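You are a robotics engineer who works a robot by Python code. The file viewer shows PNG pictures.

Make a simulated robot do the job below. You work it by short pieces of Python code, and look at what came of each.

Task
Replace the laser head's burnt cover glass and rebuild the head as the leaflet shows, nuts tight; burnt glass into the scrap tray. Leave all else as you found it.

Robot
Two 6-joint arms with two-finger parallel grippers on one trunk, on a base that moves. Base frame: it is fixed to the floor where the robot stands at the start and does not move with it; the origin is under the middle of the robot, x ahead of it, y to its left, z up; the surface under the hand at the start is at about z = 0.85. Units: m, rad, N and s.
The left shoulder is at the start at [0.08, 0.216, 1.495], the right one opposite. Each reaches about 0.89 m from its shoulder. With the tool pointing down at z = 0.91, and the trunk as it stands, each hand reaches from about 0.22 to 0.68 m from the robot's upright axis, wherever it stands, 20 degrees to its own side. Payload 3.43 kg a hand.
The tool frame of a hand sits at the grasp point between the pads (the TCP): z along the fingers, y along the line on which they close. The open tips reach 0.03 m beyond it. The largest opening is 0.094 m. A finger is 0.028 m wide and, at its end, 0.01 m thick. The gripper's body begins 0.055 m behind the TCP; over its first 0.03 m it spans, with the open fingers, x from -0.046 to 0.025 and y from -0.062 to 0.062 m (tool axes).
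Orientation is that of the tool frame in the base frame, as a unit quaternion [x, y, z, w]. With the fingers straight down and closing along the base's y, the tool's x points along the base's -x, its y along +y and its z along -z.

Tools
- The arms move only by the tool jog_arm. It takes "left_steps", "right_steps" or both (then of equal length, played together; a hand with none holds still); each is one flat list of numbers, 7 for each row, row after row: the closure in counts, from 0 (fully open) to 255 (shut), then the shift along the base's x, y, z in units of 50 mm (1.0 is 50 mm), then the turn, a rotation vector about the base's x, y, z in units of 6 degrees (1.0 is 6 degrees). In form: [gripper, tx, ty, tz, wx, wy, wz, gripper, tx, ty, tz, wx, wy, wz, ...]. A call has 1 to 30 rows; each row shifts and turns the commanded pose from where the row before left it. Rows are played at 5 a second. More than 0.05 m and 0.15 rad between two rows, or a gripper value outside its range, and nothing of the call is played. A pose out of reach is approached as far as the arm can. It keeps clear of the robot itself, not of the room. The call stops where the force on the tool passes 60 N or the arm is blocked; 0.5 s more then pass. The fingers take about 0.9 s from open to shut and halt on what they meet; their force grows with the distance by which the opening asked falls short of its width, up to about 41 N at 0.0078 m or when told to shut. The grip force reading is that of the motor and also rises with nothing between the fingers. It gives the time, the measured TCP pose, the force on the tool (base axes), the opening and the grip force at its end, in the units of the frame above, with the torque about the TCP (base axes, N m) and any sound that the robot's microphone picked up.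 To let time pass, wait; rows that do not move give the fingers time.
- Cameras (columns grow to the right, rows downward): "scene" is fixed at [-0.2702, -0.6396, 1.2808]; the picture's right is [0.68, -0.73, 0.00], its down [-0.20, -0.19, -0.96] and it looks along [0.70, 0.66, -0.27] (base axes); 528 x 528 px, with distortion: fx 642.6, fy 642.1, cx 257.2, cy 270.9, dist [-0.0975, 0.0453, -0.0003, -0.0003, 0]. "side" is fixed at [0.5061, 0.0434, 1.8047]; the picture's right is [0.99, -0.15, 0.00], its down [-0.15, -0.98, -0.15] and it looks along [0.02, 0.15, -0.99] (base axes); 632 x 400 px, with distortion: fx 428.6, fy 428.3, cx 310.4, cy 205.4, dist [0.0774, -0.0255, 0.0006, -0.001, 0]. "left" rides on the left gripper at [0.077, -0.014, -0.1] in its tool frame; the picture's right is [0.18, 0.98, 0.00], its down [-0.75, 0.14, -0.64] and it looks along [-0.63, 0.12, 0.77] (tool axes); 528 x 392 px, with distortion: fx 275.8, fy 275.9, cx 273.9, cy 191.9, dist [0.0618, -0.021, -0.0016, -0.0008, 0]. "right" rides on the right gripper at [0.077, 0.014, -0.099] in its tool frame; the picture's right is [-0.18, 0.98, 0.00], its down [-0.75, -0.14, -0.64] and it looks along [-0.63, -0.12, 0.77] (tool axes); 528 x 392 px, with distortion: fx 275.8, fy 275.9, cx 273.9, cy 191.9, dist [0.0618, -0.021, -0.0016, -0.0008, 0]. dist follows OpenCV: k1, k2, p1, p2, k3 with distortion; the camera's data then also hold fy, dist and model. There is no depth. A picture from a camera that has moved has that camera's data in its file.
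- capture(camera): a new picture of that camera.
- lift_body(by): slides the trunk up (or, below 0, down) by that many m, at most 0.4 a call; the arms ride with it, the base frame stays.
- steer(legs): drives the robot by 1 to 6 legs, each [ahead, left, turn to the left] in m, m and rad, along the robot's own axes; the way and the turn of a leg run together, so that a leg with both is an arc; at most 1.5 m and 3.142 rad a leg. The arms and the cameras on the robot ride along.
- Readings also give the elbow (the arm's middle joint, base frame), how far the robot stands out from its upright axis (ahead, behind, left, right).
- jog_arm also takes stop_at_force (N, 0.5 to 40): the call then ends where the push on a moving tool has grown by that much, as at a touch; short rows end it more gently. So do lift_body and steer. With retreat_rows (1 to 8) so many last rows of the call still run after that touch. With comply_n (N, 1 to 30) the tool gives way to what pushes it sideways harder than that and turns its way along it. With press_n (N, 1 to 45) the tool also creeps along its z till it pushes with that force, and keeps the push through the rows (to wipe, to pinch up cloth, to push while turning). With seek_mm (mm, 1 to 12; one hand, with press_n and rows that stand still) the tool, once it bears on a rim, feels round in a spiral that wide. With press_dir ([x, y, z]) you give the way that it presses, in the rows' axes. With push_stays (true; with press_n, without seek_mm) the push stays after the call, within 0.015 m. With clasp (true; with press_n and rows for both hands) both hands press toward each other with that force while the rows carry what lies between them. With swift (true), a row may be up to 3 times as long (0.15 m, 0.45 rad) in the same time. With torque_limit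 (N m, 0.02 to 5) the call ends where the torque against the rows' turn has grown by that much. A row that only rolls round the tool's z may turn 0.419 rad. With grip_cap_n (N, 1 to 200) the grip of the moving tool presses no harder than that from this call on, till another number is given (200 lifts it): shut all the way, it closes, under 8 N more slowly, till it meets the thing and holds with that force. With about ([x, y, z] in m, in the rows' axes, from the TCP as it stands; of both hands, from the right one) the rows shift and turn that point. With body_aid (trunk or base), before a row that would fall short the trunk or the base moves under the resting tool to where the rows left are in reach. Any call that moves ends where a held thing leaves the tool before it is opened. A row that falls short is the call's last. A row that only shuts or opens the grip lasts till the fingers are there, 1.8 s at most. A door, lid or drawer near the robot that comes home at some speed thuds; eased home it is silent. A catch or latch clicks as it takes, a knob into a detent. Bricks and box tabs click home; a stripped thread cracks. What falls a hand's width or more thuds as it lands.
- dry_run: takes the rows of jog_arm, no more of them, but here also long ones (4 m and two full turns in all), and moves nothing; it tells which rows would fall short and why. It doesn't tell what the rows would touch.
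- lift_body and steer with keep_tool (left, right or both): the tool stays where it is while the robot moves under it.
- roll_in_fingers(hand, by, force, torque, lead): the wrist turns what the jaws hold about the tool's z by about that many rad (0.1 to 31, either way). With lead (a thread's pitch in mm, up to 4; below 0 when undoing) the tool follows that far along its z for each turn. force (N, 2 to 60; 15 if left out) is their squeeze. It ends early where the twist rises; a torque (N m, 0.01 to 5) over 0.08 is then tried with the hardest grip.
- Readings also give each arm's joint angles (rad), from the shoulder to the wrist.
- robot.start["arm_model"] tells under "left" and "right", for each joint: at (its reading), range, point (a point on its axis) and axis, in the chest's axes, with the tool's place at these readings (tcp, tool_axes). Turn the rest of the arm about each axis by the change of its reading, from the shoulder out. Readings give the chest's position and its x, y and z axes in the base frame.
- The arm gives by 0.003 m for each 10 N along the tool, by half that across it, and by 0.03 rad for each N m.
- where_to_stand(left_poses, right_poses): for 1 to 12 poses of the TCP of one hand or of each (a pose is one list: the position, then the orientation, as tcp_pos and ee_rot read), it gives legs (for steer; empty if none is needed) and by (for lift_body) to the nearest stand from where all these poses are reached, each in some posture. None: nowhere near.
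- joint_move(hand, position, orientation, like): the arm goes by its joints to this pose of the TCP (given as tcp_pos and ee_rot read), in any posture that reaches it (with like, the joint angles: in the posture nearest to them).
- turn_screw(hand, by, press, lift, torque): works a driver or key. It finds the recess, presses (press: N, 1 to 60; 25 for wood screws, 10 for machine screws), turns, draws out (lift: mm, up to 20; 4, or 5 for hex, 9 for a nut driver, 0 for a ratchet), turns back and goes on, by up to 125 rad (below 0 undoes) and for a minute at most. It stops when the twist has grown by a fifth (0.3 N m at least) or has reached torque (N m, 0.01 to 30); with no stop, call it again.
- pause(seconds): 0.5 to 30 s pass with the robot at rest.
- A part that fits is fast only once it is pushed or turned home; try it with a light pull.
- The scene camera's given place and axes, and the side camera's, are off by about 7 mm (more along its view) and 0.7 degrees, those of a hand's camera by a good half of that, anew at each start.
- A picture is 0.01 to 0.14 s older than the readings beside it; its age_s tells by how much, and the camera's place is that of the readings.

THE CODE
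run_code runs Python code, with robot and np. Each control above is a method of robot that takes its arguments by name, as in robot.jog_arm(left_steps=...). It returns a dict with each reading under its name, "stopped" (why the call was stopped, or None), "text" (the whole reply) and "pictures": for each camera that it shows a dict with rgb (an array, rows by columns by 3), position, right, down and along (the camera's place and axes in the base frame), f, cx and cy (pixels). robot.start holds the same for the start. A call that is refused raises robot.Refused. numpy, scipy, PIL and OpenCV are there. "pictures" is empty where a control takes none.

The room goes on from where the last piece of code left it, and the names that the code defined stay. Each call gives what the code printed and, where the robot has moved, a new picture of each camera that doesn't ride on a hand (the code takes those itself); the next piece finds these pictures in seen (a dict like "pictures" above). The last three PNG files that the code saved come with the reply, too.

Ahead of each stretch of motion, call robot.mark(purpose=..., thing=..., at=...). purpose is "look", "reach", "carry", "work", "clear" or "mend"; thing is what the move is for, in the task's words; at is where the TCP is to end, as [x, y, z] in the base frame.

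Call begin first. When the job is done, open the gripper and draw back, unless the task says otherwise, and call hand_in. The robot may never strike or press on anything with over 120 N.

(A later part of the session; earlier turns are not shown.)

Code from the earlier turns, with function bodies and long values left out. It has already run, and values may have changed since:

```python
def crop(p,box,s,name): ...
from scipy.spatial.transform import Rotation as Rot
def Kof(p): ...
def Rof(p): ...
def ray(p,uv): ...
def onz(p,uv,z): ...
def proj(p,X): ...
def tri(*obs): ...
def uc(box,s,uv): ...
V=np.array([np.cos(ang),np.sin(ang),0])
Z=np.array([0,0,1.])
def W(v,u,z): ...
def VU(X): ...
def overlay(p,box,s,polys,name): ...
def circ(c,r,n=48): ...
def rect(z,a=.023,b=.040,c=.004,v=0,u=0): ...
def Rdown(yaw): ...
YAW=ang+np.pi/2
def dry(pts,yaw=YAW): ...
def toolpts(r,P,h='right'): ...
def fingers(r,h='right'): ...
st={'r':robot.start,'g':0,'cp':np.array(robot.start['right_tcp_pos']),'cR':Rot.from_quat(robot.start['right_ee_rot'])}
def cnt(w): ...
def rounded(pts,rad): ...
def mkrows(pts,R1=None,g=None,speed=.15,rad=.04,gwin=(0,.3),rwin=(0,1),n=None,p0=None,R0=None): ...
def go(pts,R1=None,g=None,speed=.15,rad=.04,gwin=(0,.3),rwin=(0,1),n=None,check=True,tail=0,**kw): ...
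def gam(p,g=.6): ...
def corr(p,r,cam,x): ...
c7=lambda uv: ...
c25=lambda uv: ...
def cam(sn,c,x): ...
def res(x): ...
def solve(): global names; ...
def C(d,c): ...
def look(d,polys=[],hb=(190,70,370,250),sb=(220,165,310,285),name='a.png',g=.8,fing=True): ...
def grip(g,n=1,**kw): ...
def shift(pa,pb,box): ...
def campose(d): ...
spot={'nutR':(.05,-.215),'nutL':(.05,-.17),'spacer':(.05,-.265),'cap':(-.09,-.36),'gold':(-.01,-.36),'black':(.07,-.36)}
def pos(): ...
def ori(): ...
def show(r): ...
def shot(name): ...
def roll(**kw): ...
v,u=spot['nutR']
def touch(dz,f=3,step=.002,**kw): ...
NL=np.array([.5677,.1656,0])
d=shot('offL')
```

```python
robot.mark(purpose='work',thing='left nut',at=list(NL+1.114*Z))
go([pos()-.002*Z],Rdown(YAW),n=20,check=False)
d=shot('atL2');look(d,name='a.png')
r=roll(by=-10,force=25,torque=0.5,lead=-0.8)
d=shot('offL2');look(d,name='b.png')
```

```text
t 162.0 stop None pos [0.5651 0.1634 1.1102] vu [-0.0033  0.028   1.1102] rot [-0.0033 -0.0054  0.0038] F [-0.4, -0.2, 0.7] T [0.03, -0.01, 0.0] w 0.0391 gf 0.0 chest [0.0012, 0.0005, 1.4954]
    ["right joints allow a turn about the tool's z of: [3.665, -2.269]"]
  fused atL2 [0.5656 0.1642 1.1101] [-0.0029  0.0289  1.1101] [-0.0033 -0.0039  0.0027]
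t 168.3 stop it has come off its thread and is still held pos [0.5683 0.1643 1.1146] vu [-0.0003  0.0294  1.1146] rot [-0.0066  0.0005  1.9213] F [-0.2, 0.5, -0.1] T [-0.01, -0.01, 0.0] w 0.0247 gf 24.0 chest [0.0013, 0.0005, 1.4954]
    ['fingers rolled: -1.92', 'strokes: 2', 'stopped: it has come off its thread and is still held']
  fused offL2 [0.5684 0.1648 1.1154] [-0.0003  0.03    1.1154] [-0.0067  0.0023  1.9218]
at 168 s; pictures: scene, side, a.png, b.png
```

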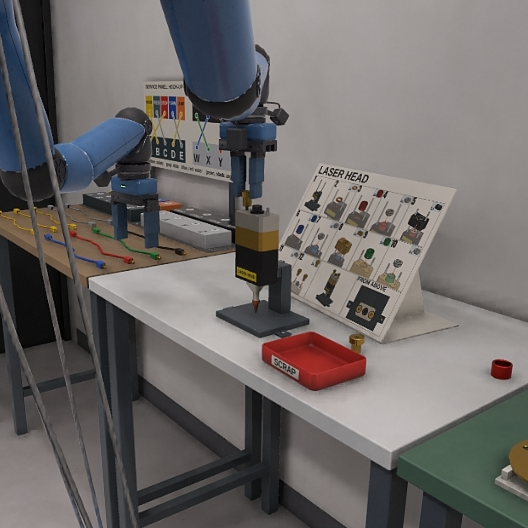

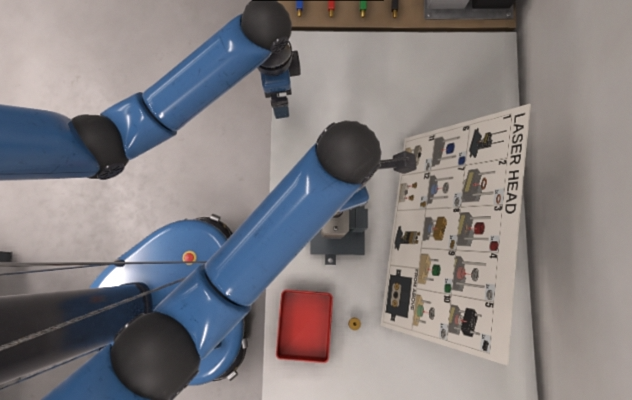

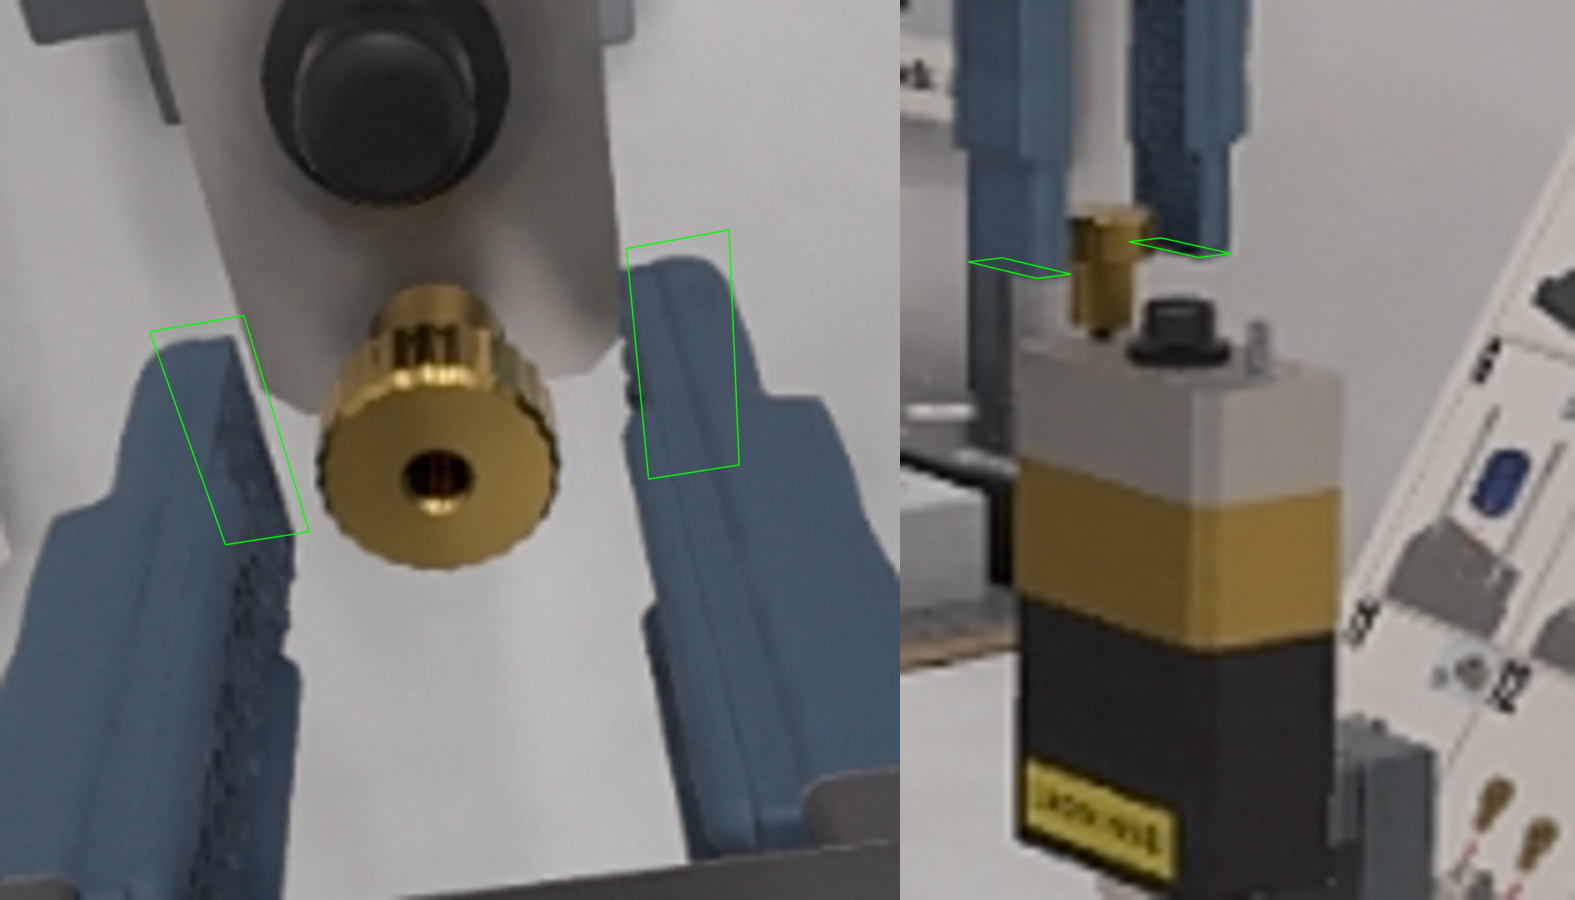

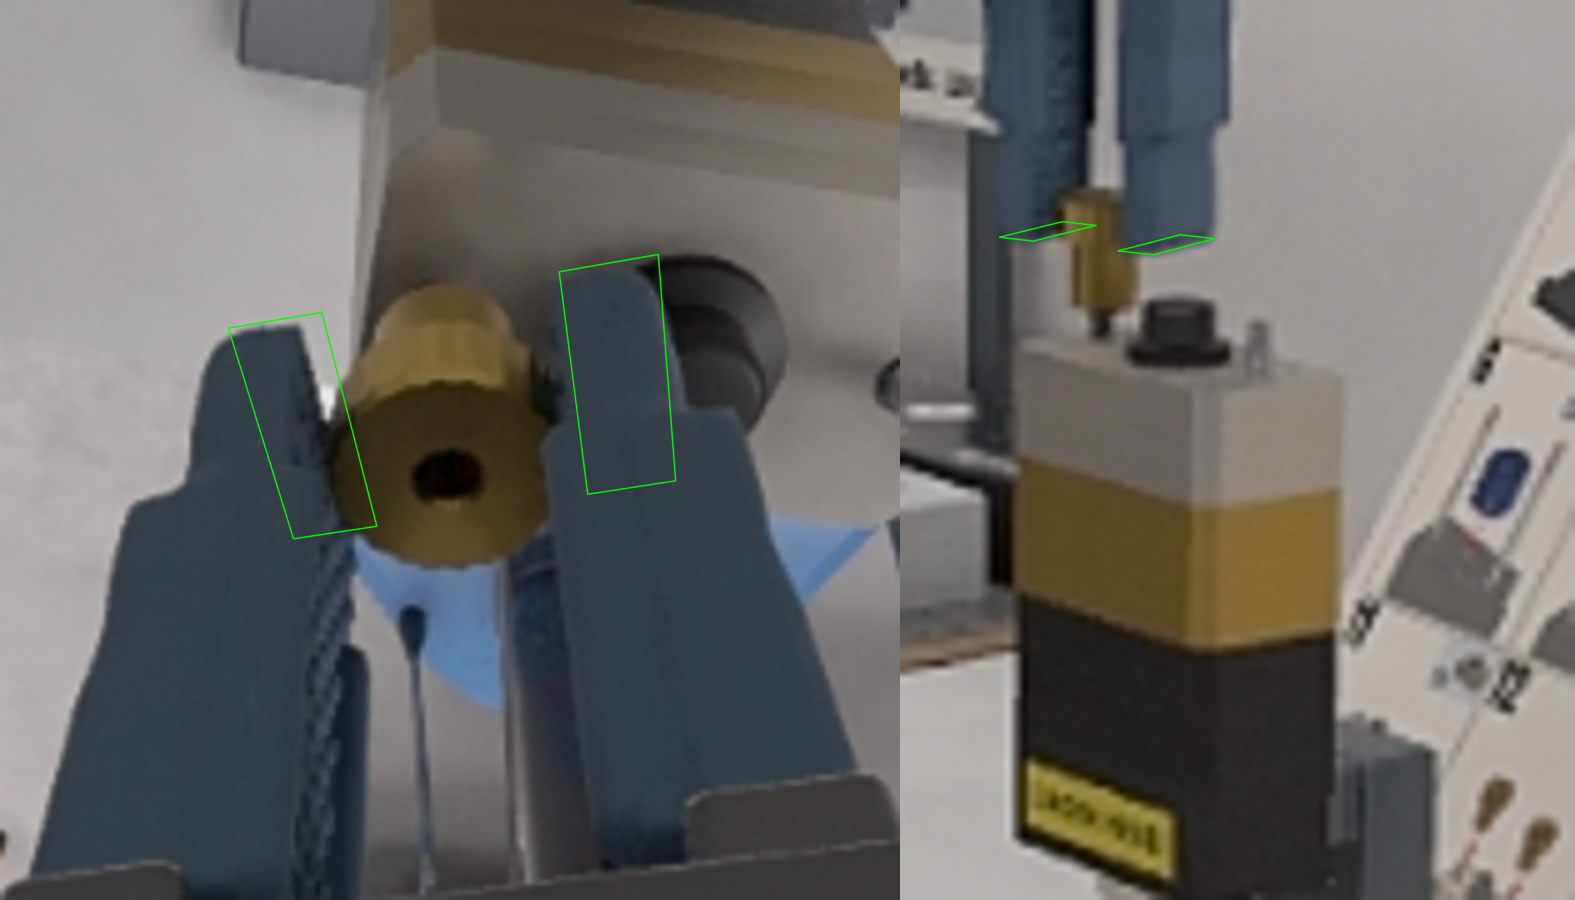

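```python
v,u=spot['nutL']
robot.mark(purpose='carry',thing='left nut',at=list(W(v,u,.896)))
go([pos()+.04*Z,W(.055,-.10,1.14),W(v,u,1.0),W(v,u,.904)],Rdown(YAW),g=255,n=28,rad=[.02,.08,.06],rwin=(.04,.75))
touch(-.014,3)
d=shot('setL');look(d,sb=(310,270,400,390),name='a.png')
```

```text
t 174.2 stop None pos [ 0.5846 -0.0403  0.9053] vu [ 0.0489 -0.1698  0.9053] rot [-0.0026  0.003   0.0066] F [-0.3, 0.0, 0.1] T [0.0, -0.02, 0.0] w 0.0247 gf 23.9 chest [0.0013, 0.0004, 1.4954]
    ["right joints allow a turn about the tool's z of: [4.014, -1.92]"]
t 176.0 stop stopped in row 7 (right hand): the force on the tool changed by as much as was asked; the commanded pose now lies on the row's line, as far along as the tool got pos [ 0.5851 -0.0403  0.8955] vu [ 0.0494 -0.1698  0.8955] rot [-0.0024  0.0059  0.0066] F [-0.8, -0.1, 2.0] T [-0.04, 0.04, 0.01] w 0.0247 gf 24.1 chest [0.0012, 0.0005, 1.4954]
    ["right joints allow a turn about the tool's z of: [4.014, -1.92]", "stopped in row 7 (right hand): the force on the tool changed by as much as was asked; the commanded pose now lies on the row's line, as far along as the tool got"]
  fused setL [ 0.5852 -0.04    0.8955] [ 0.0494 -0.1694  0.8955] [-0.0012  0.0067  0.0057]
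at 176 s; pictures: scene, side, a.png
```

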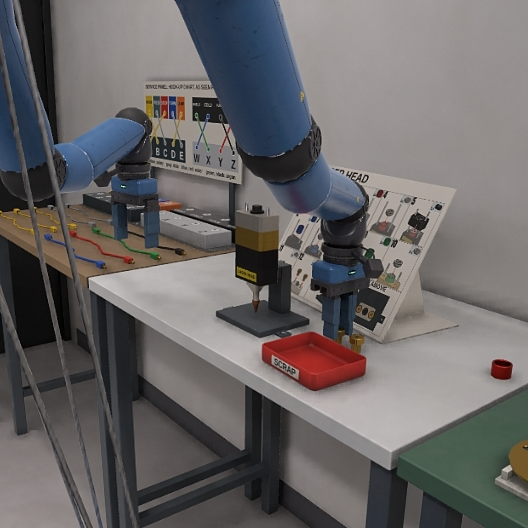

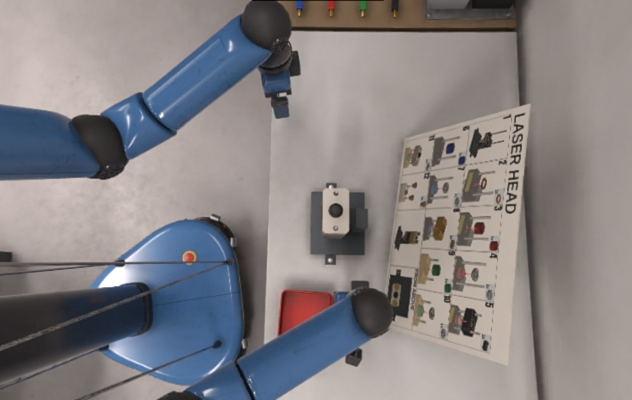

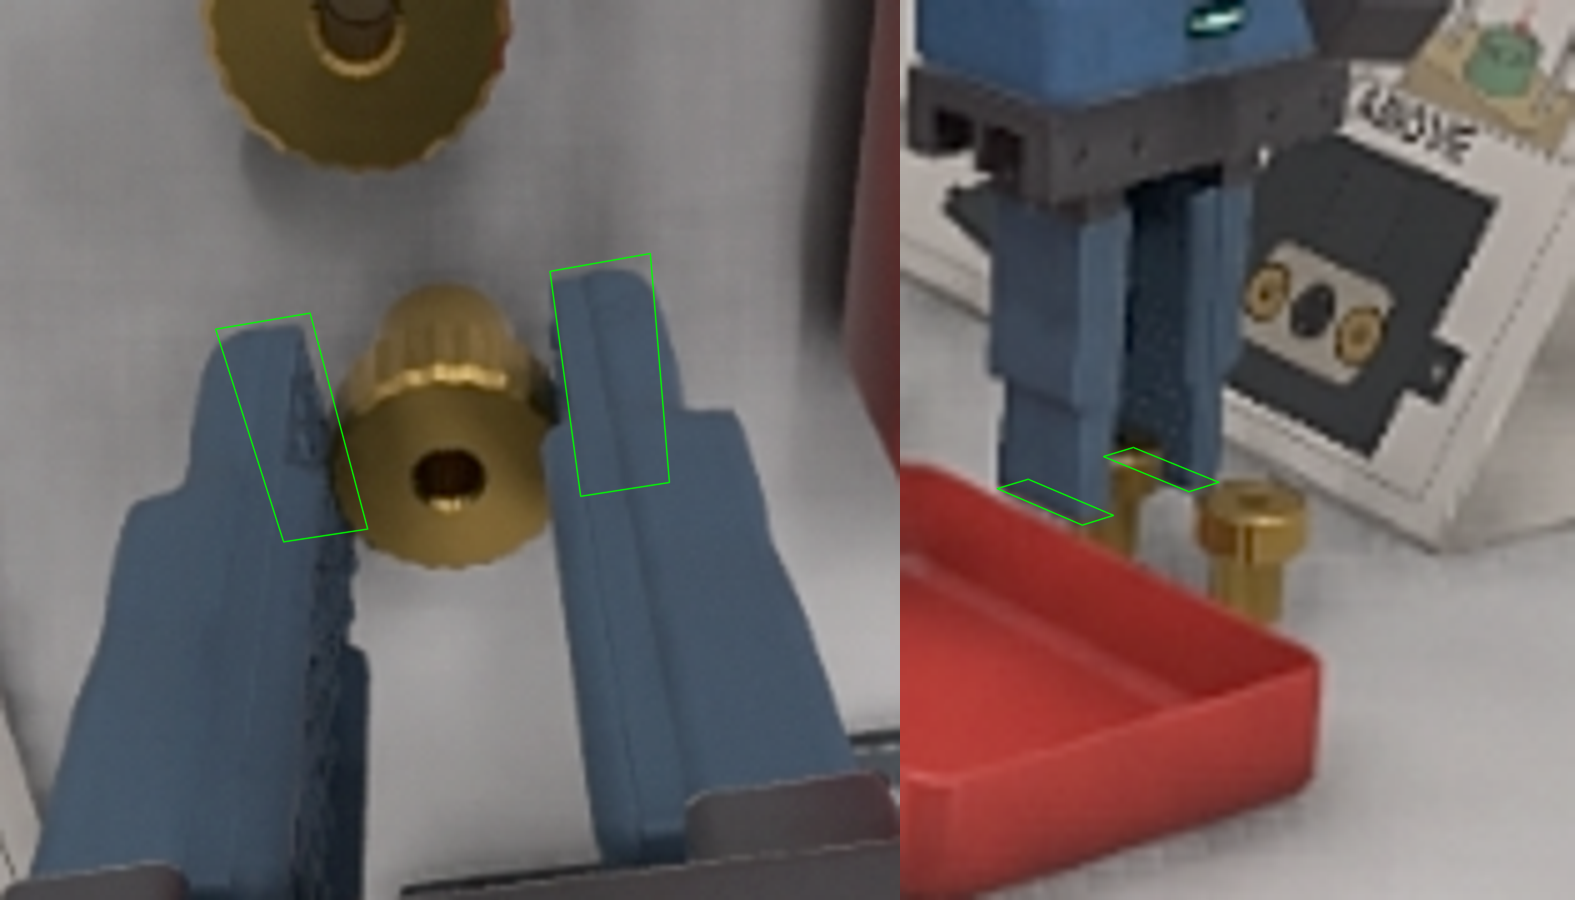

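```python
robot.mark(purpose='clear',thing='left nut',at=list(W(v,u,.95)))
grip(cnt(.040))
d=shot('relL');look(d,sb=(310,270,400,390),name='a.png')
spotW={k:W(*spot[k],0) for k in spot}
H=np.array([.5627,.1350])
robot.mark(purpose='reach',thing='silver cap of the laser head',at=list(W(0,0,1.068)))
go([pos()+.11*Z,W(.055,-.10,1.135),W(0,0,1.135),W(0,0,1.105)],Rdown(YAW),g=cnt(.062),gwin=(.3,1),speed=.15,rad=[.06,.08,.02])
d=shot('aboveCap');look(d,[rect(1.0586,.022,.041,.005)],hb=(170,30,390,250),name='b.png')
```

```text
t 176.8 stop None pos [ 0.5853 -0.0402  0.895 ] vu [ 0.0496 -0.1696  0.895 ] rot [ 0.0018  0.0041 -0.0006] F [0.1, -0.4, 0.0] T [0.03, 0.03, -0.02] w 0.0397 gf 0.1 chest [0.0013, 0.0004, 1.4954]
    ["right joints allow a turn about the tool's z of: [4.014, -1.92]"]
  fused relL [ 0.5852 -0.0395  0.8956] [ 0.0494 -0.169   0.8956] [ 0.001   0.0052 -0.0018]
t 179.9 stop None pos [0.5643 0.1345 1.1039] vu [ 0.0017 -0.0002  1.1039] rot [ 0.0013 -0.0015 -0.0034] F [0.0, 0.2, 0.2] T [0.05, -0.03, -0.01] w 0.0619 gf 0.1 chest [0.0012, 0.0003, 1.4954]
    ["right joints allow a turn about the tool's z of: [3.665, -2.094]"]
  fused aboveCap [0.5632 0.1342 1.1044] [ 0.0006 -0.0007  1.1044] [ 0.0014 -0.0007 -0.0027]
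at 180 s; pictures: scene, side, a.png, b.png
```

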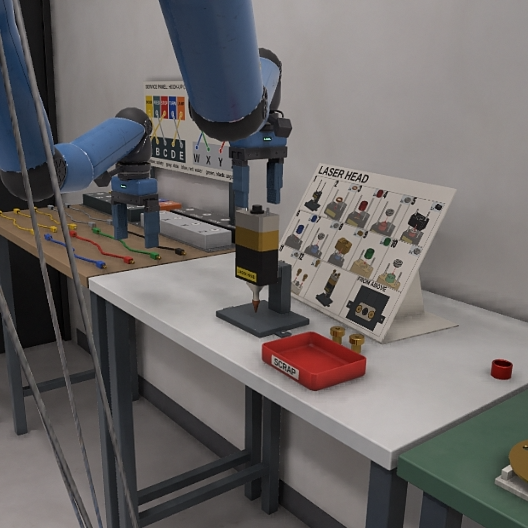

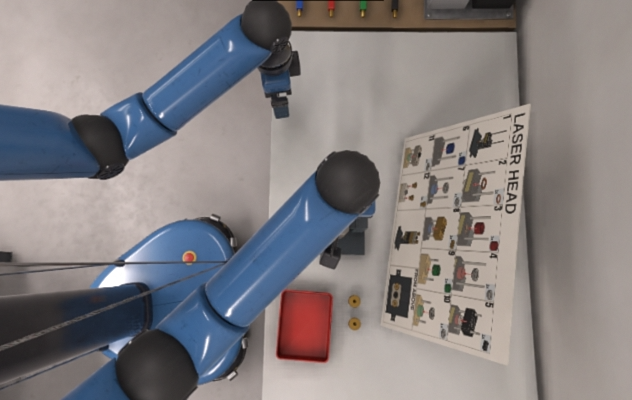

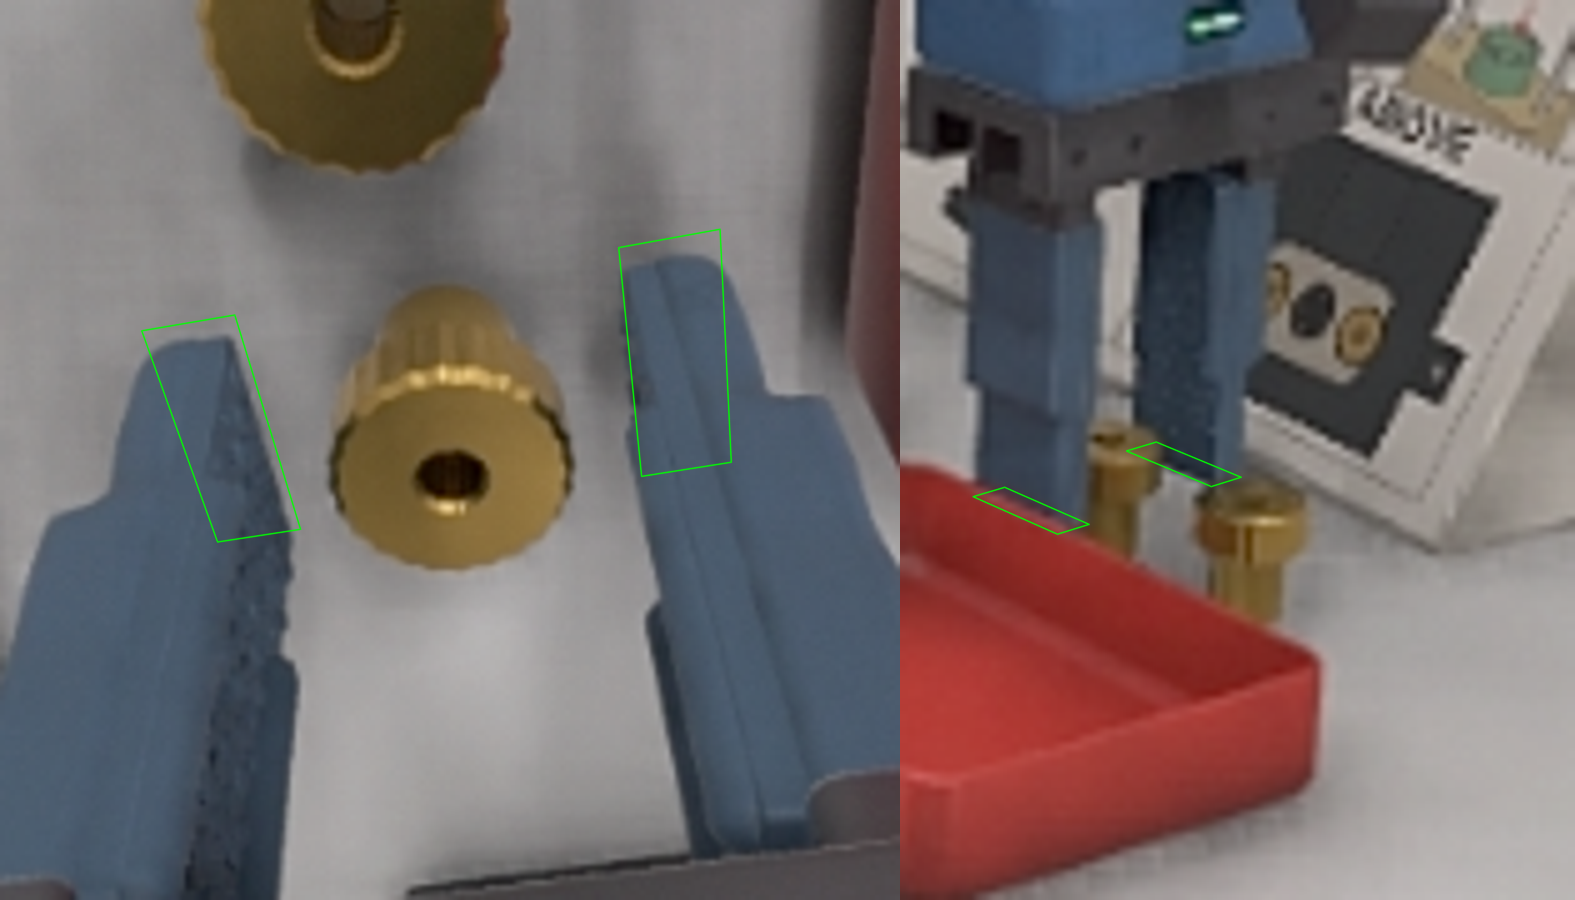

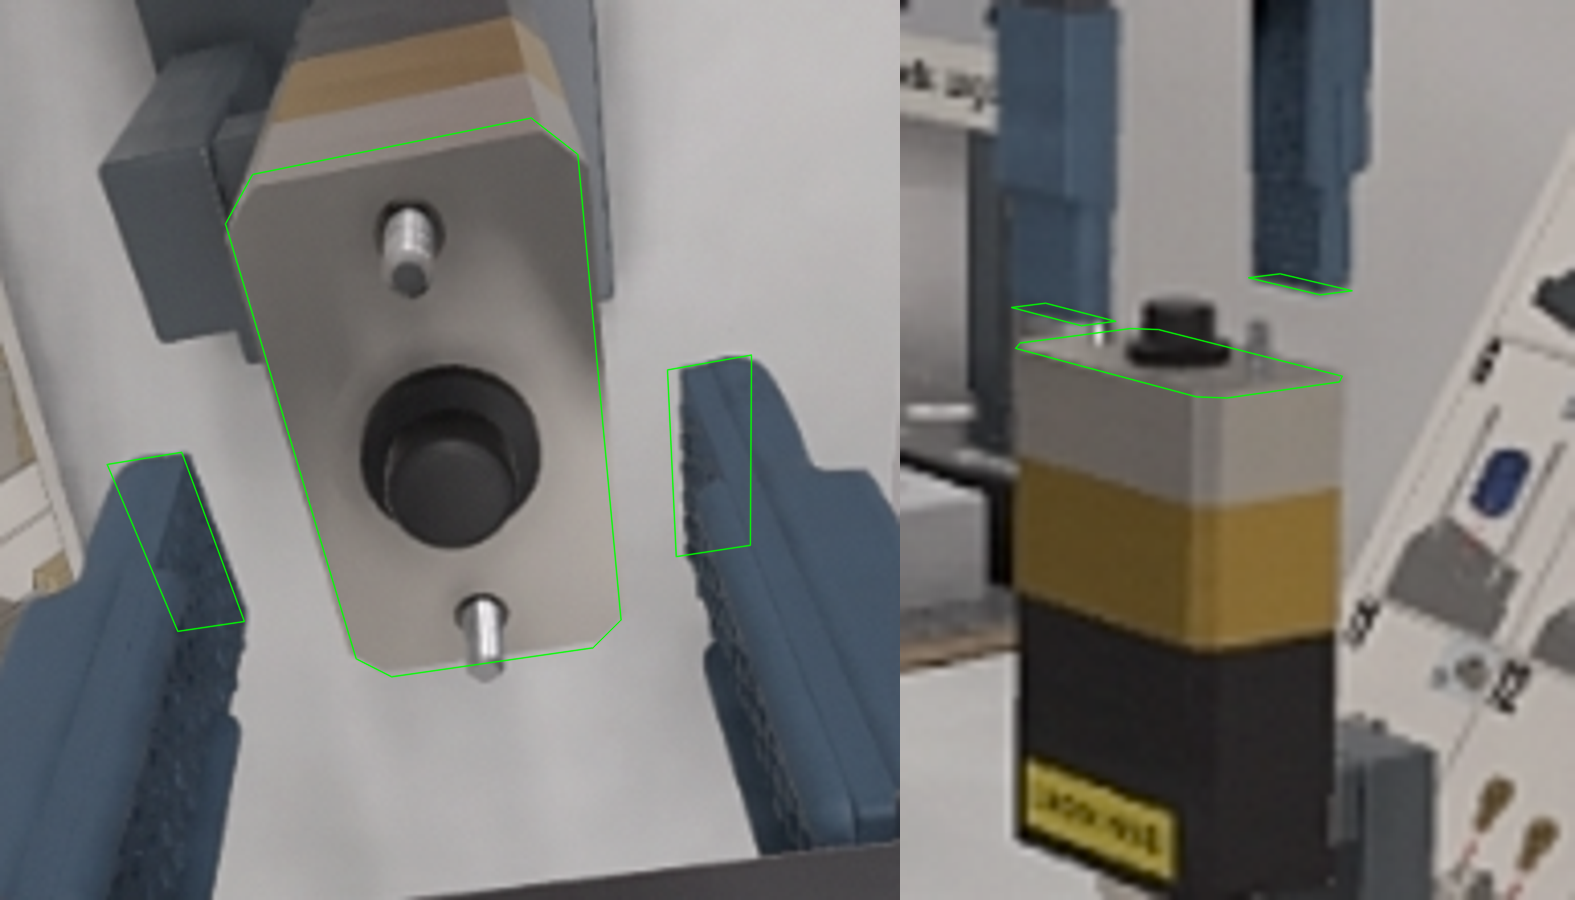

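```python
go([W(-.0003,0,1.068)],Rdown(YAW),speed=.06,check=False)
d=shot('atCap')
r=grip(255,grip_cap_n=30)
d=shot('gripCap');HB=(170,30,390,290);look(d,hb=HB,name='a.png')
robot.mark(purpose='carry',thing='silver cap of the laser head',at=list(spotW['cap']+.885*Z))
if np.linalg.norm(r['right_contact_force'])<6:
    go([pos()+.05*Z],g=255,n=10,check=False,stop_at_force=12)
    d=shot('liftCap');look(d,hb=HB,name='b.png')
```

```text
t 181.1 stop None pos [0.5622 0.1352 1.0691] vu [-0.0005  0.0001  1.0691] rot [-0.0015 -0.0013  0.0094] F [0.8, -0.4, 0.7] T [0.0, 0.0, 0.0] w 0.0619 gf 0.1 chest [0.0012, 0.0004, 1.4954]
    ["right joints allow a turn about the tool's z of: [3.665, -2.094]"]
  fused atCap [0.562  0.1351 1.0687] [-0.0007 -0.      1.0687] [-0.0011  0.0005  0.0087]
t 182.0 stop None pos [0.5618 0.1352 1.0693] vu [-0.0009  0.0001  1.0693] rot [-0.0076 -0.0065  0.0066] F [-0.6, -0.5, 1.2] T [-0.01, 0.08, -0.01] w 0.0459 gf 21.3 chest [0.001, 0.0002, 1.4955]
    ["right joints allow a turn about the tool's z of: [3.665, -2.094]"]
  fused gripCap [0.5611 0.1354 1.0689] [-0.0016  0.0001  1.0689] [-0.0061 -0.0036  0.0065]
t 184.7 stop None pos [0.5629 0.1361 1.1193] vu [0.     0.0011 1.1193] rot [-0.0076 -0.0065  0.0066] F [0.2, -0.8, -1.5] T [-0.02, 0.02, 0.03] w 0.0459 gf 25.0 chest [0.0013, 0.0005, 1.4954]
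    ["right joints allow a turn about the tool's z of: [3.665, -2.094]"]
  fused liftCap [0.5627 0.1361 1.1189] [-0.0002  0.001   1.1189] [-0.0072 -0.0039  0.0069]
at 185 s; pictures: scene, side, a.png, b.png
```

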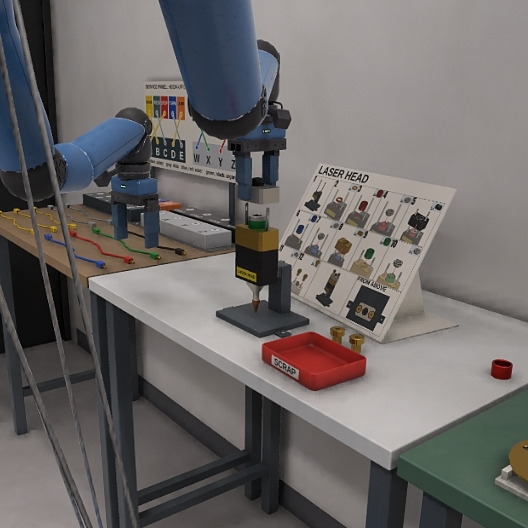

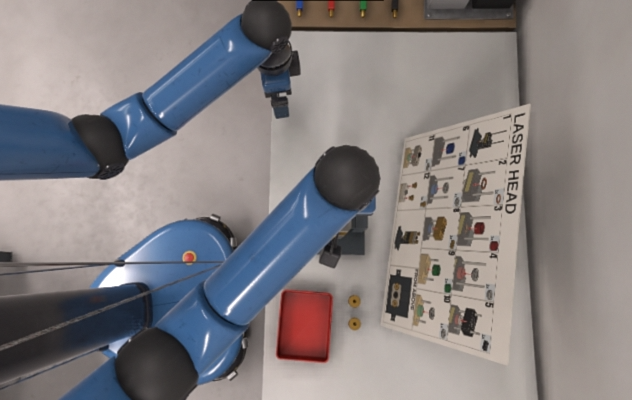

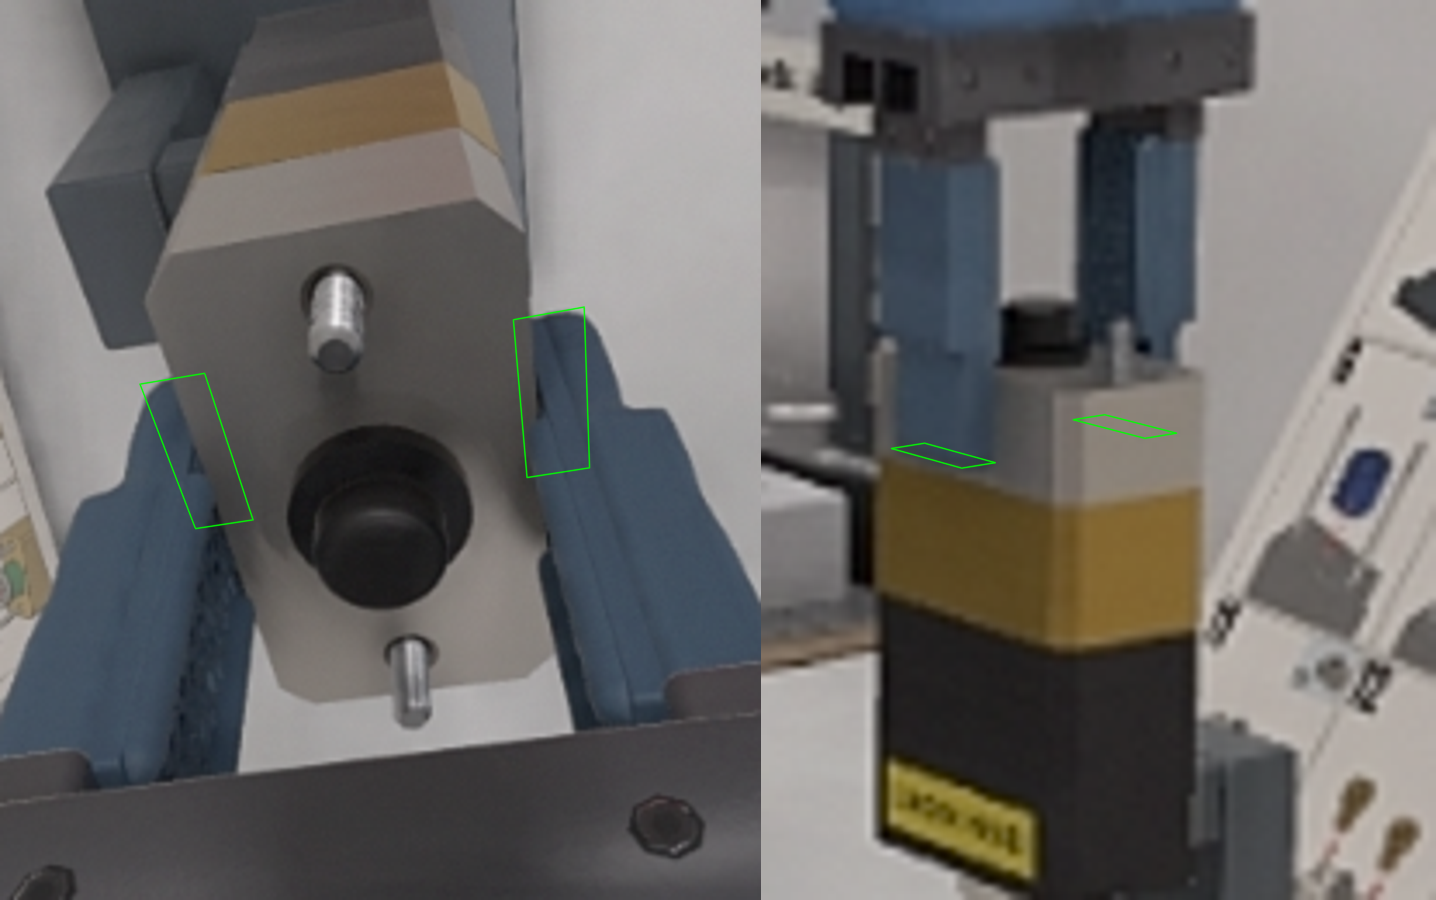

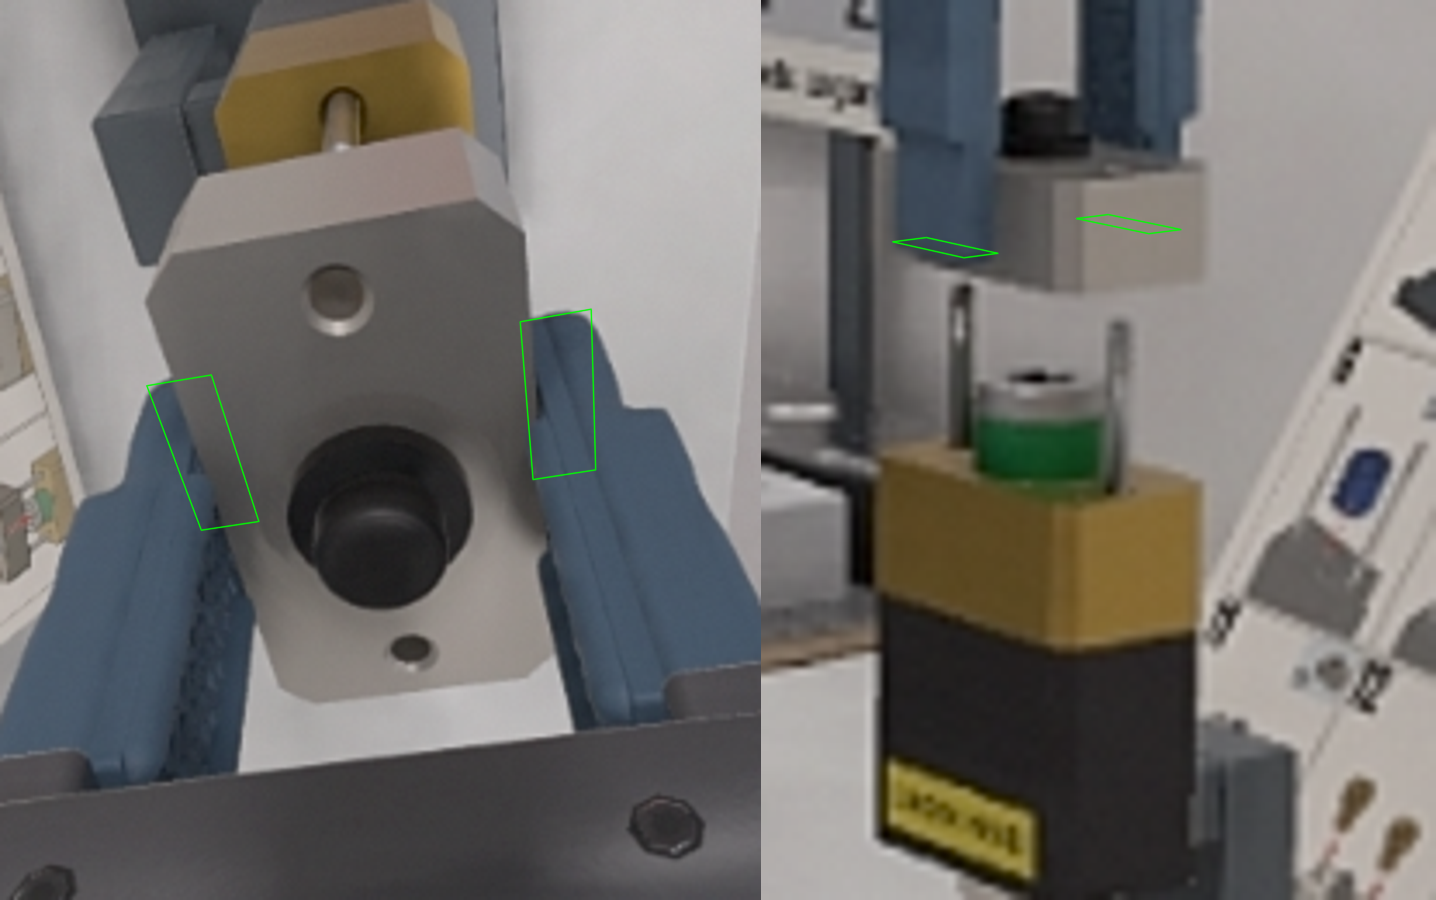

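```python
# dead reckoning of the commanded pose (readings are noisier than the arm)
cp=np.array([.5623,.1356,1.119])
def mv(pts,rv=None,g=None,speed=.15,rad=.04,gwin=(0,.3),rwin=(0,1),n=None,check=True,tail=0,**kw):
    global cp
    R0=Rot.identity(); R1=None if rv is None else Rot.from_rotvec(rv)
    rows,g=mkrows(pts,R1,g,speed,rad,gwin,rwin,n,p0=cp,R0=R0)
    if check:
        t=robot.dry_run(right_steps=rows)['text']
        if 'would fall short' in t: raise Exception(t)
    rows+=[g,0,0,0,0,0,0]*tail
    r=show(robot.jog_arm(right_steps=rows,**kw)); st['g']=g
    if r['stopped']:
        P=rounded([cp]+list(pts),rad); Q=np.concatenate([np.linspace(P[i],P[i+1],200) for i in range(len(P)-1)])
        cp=Q[np.argmin(np.linalg.norm(Q-r['right_tcp_pos'],axis=1))]
    else: cp=np.array(pts[-1],float)
    print('  cp',cp,VU(cp)); return r
def touch(dz,f=3,step=.002,**kw):
    global cp
    n=int(np.ceil(abs(dz)/step))
    r=show(robot.jog_arm(right_steps=[st['g'],0,0,dz/n/.05,0,0,0]*n,stop_at_force=f,**kw))
    cp=cp.copy(); cp[2]=r['right_tcp_pos'][2] if r['stopped'] else cp[2]+dz
    print('  cp',cp,VU(cp)); return r
rec={'liftCap':cp.copy()}
v,u=spot['cap']
robot.mark(purpose='carry',thing='silver cap of the laser head',at=list(W(v,u,.886)))
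mv([W(.01,-.03,1.13),W(.035,-.14,1.11),W(v,u,.955),W(v,u,.893)],g=255,speed=.14,rad=[.03,.08,.045])
touch(-.014,4)
d=shot('setCap');rec['setCap']=cp.copy();look(d,hb=HB,sb=(330,330,440,460),name='a.png')
```

```text
t 188.5 stop None pos [ 0.4167 -0.2057  0.8941] vu [-0.089  -0.3598  0.8941] rot [-0.0074 -0.0037  0.0066] F [0.1, 0.8, -2.2] T [-0.03, 0.0, 0.02] w 0.0459 gf 24.9 chest [0.0013, 0.0002, 1.4954]
    ["right joints allow a turn about the tool's z of: [4.363, -1.571]"]
  cp [ 0.4157 -0.2057  0.893 ] [-0.09  -0.36   0.893]
t 190.2 stop stopped in row 6 (right hand): the force on the tool changed by as much as was asked; the commanded pose now lies on the row's line, as far along as the tool got pos [ 0.4159 -0.2055  0.8848] vu [-0.0898 -0.3597  0.8848] rot [-0.0074 -0.0037  0.0066] F [0.1, -0.6, -1.9] T [0.02, 0.01, 0.0] w 0.0459 gf 24.8 chest [0.0014, 0.0003, 1.4954]
    ["right joints allow a turn about the tool's z of: [4.363, -1.571]", "stopped in row 6 (right hand): the force on the tool changed by as much as was asked; the commanded pose now lies on the row's line, as far along as the tool got"]
  cp [ 0.4157 -0.2057  0.8848] [-0.09   -0.36    0.8848]
  fused setCap [ 0.4164 -0.2056  0.8847] [-0.0894 -0.3598  0.8847] [-0.0067 -0.0024  0.006 ]
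at 190 s; pictures: scene, side, a.png
```

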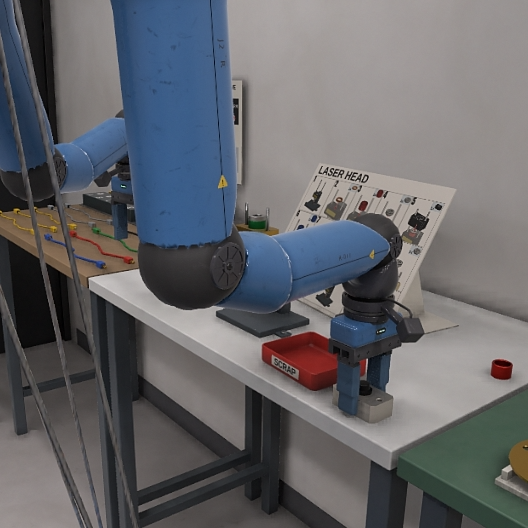

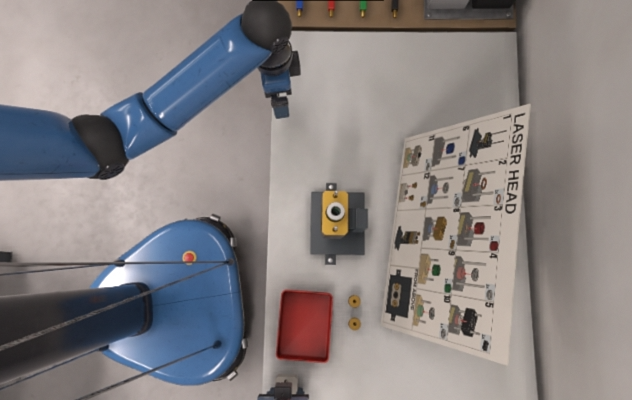

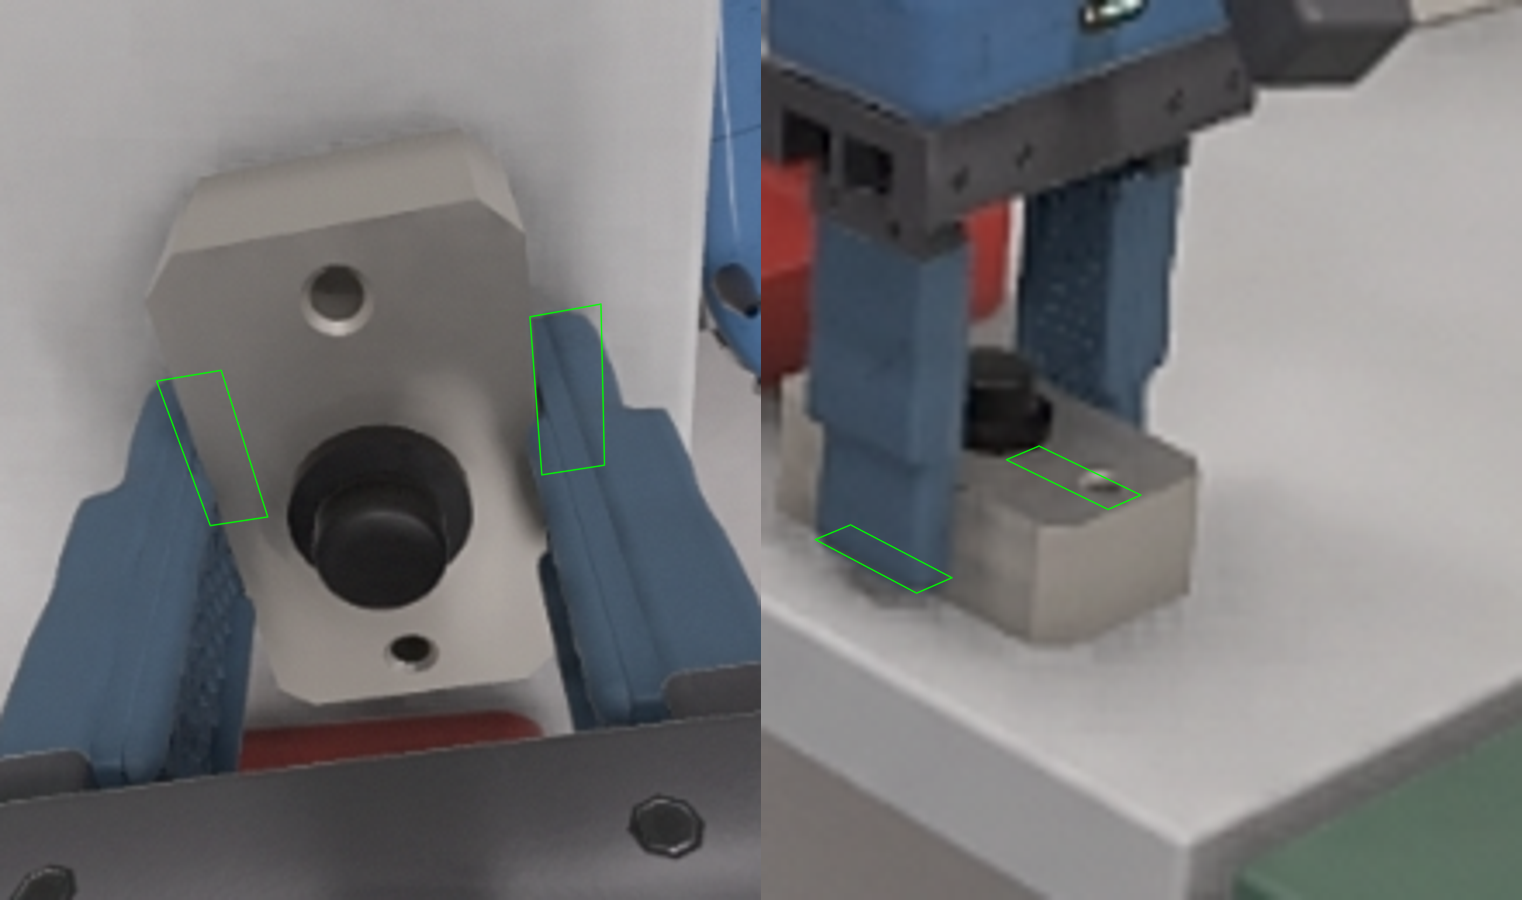

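```python
robot.mark(purpose='clear',thing='silver cap of the laser head',at=list(W(v,u,.95)))
grip(cnt(.060))
d=shot('relCap');look(d,hb=HB,sb=(330,330,440,460),name='a.png')
robot.mark(purpose='reach',thing='gold block of the laser head',at=list(W(0,0,1.035)))
mv([W(v,u,.965),W(.04,-.13,1.115),W(0,0,1.135),W(0,0,1.10)],rv=[.006,.003,-.006],speed=.16,rad=[.04,.08,.02])
d=shot('aboveGold');look(d,[rect(1.0315,.023,.040,.005)],hb=(170,30,390,250),name='b.png')
```

```text
t 191.1 stop None pos [ 0.4167 -0.2061  0.8838] vu [-0.089  -0.3602  0.8838] rot [-0.0074 -0.0037  0.0066] F [-0.3, 1.2, 0.9] T [-0.01, -0.01, 0.0] w 0.06 gf 0.1 chest [0.0011, 0.0002, 1.4954]
    ["right joints allow a turn about the tool's z of: [4.363, -1.571]"]
  fused relCap [ 0.4166 -0.2061  0.8842] [-0.0891 -0.3603  0.8842] [-0.0069 -0.0024  0.0061]
t 195.5 stop None pos [0.5634 0.1348 1.1005] vu [ 0.0007 -0.0001  1.1005] rot [ 0.0026 -0.003   0.001 ] F [0.2, 0.4, -1.1] T [0.01, -0.03, 0.0] w 0.06 gf 0.1 chest [0.0012, 0.0004, 1.4954]
    ["right joints allow a turn about the tool's z of: [3.665, -2.094]"]
  cp [0.5627 0.135  1.1   ] [0.  0.  1.1]
  fused aboveGold [0.5635 0.1342 1.1006] [ 0.0009 -0.0007  1.1006] [ 0.0032 -0.0027 -0.0007]
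at 195 s; pictures: scene, side, a.png, b.png
```

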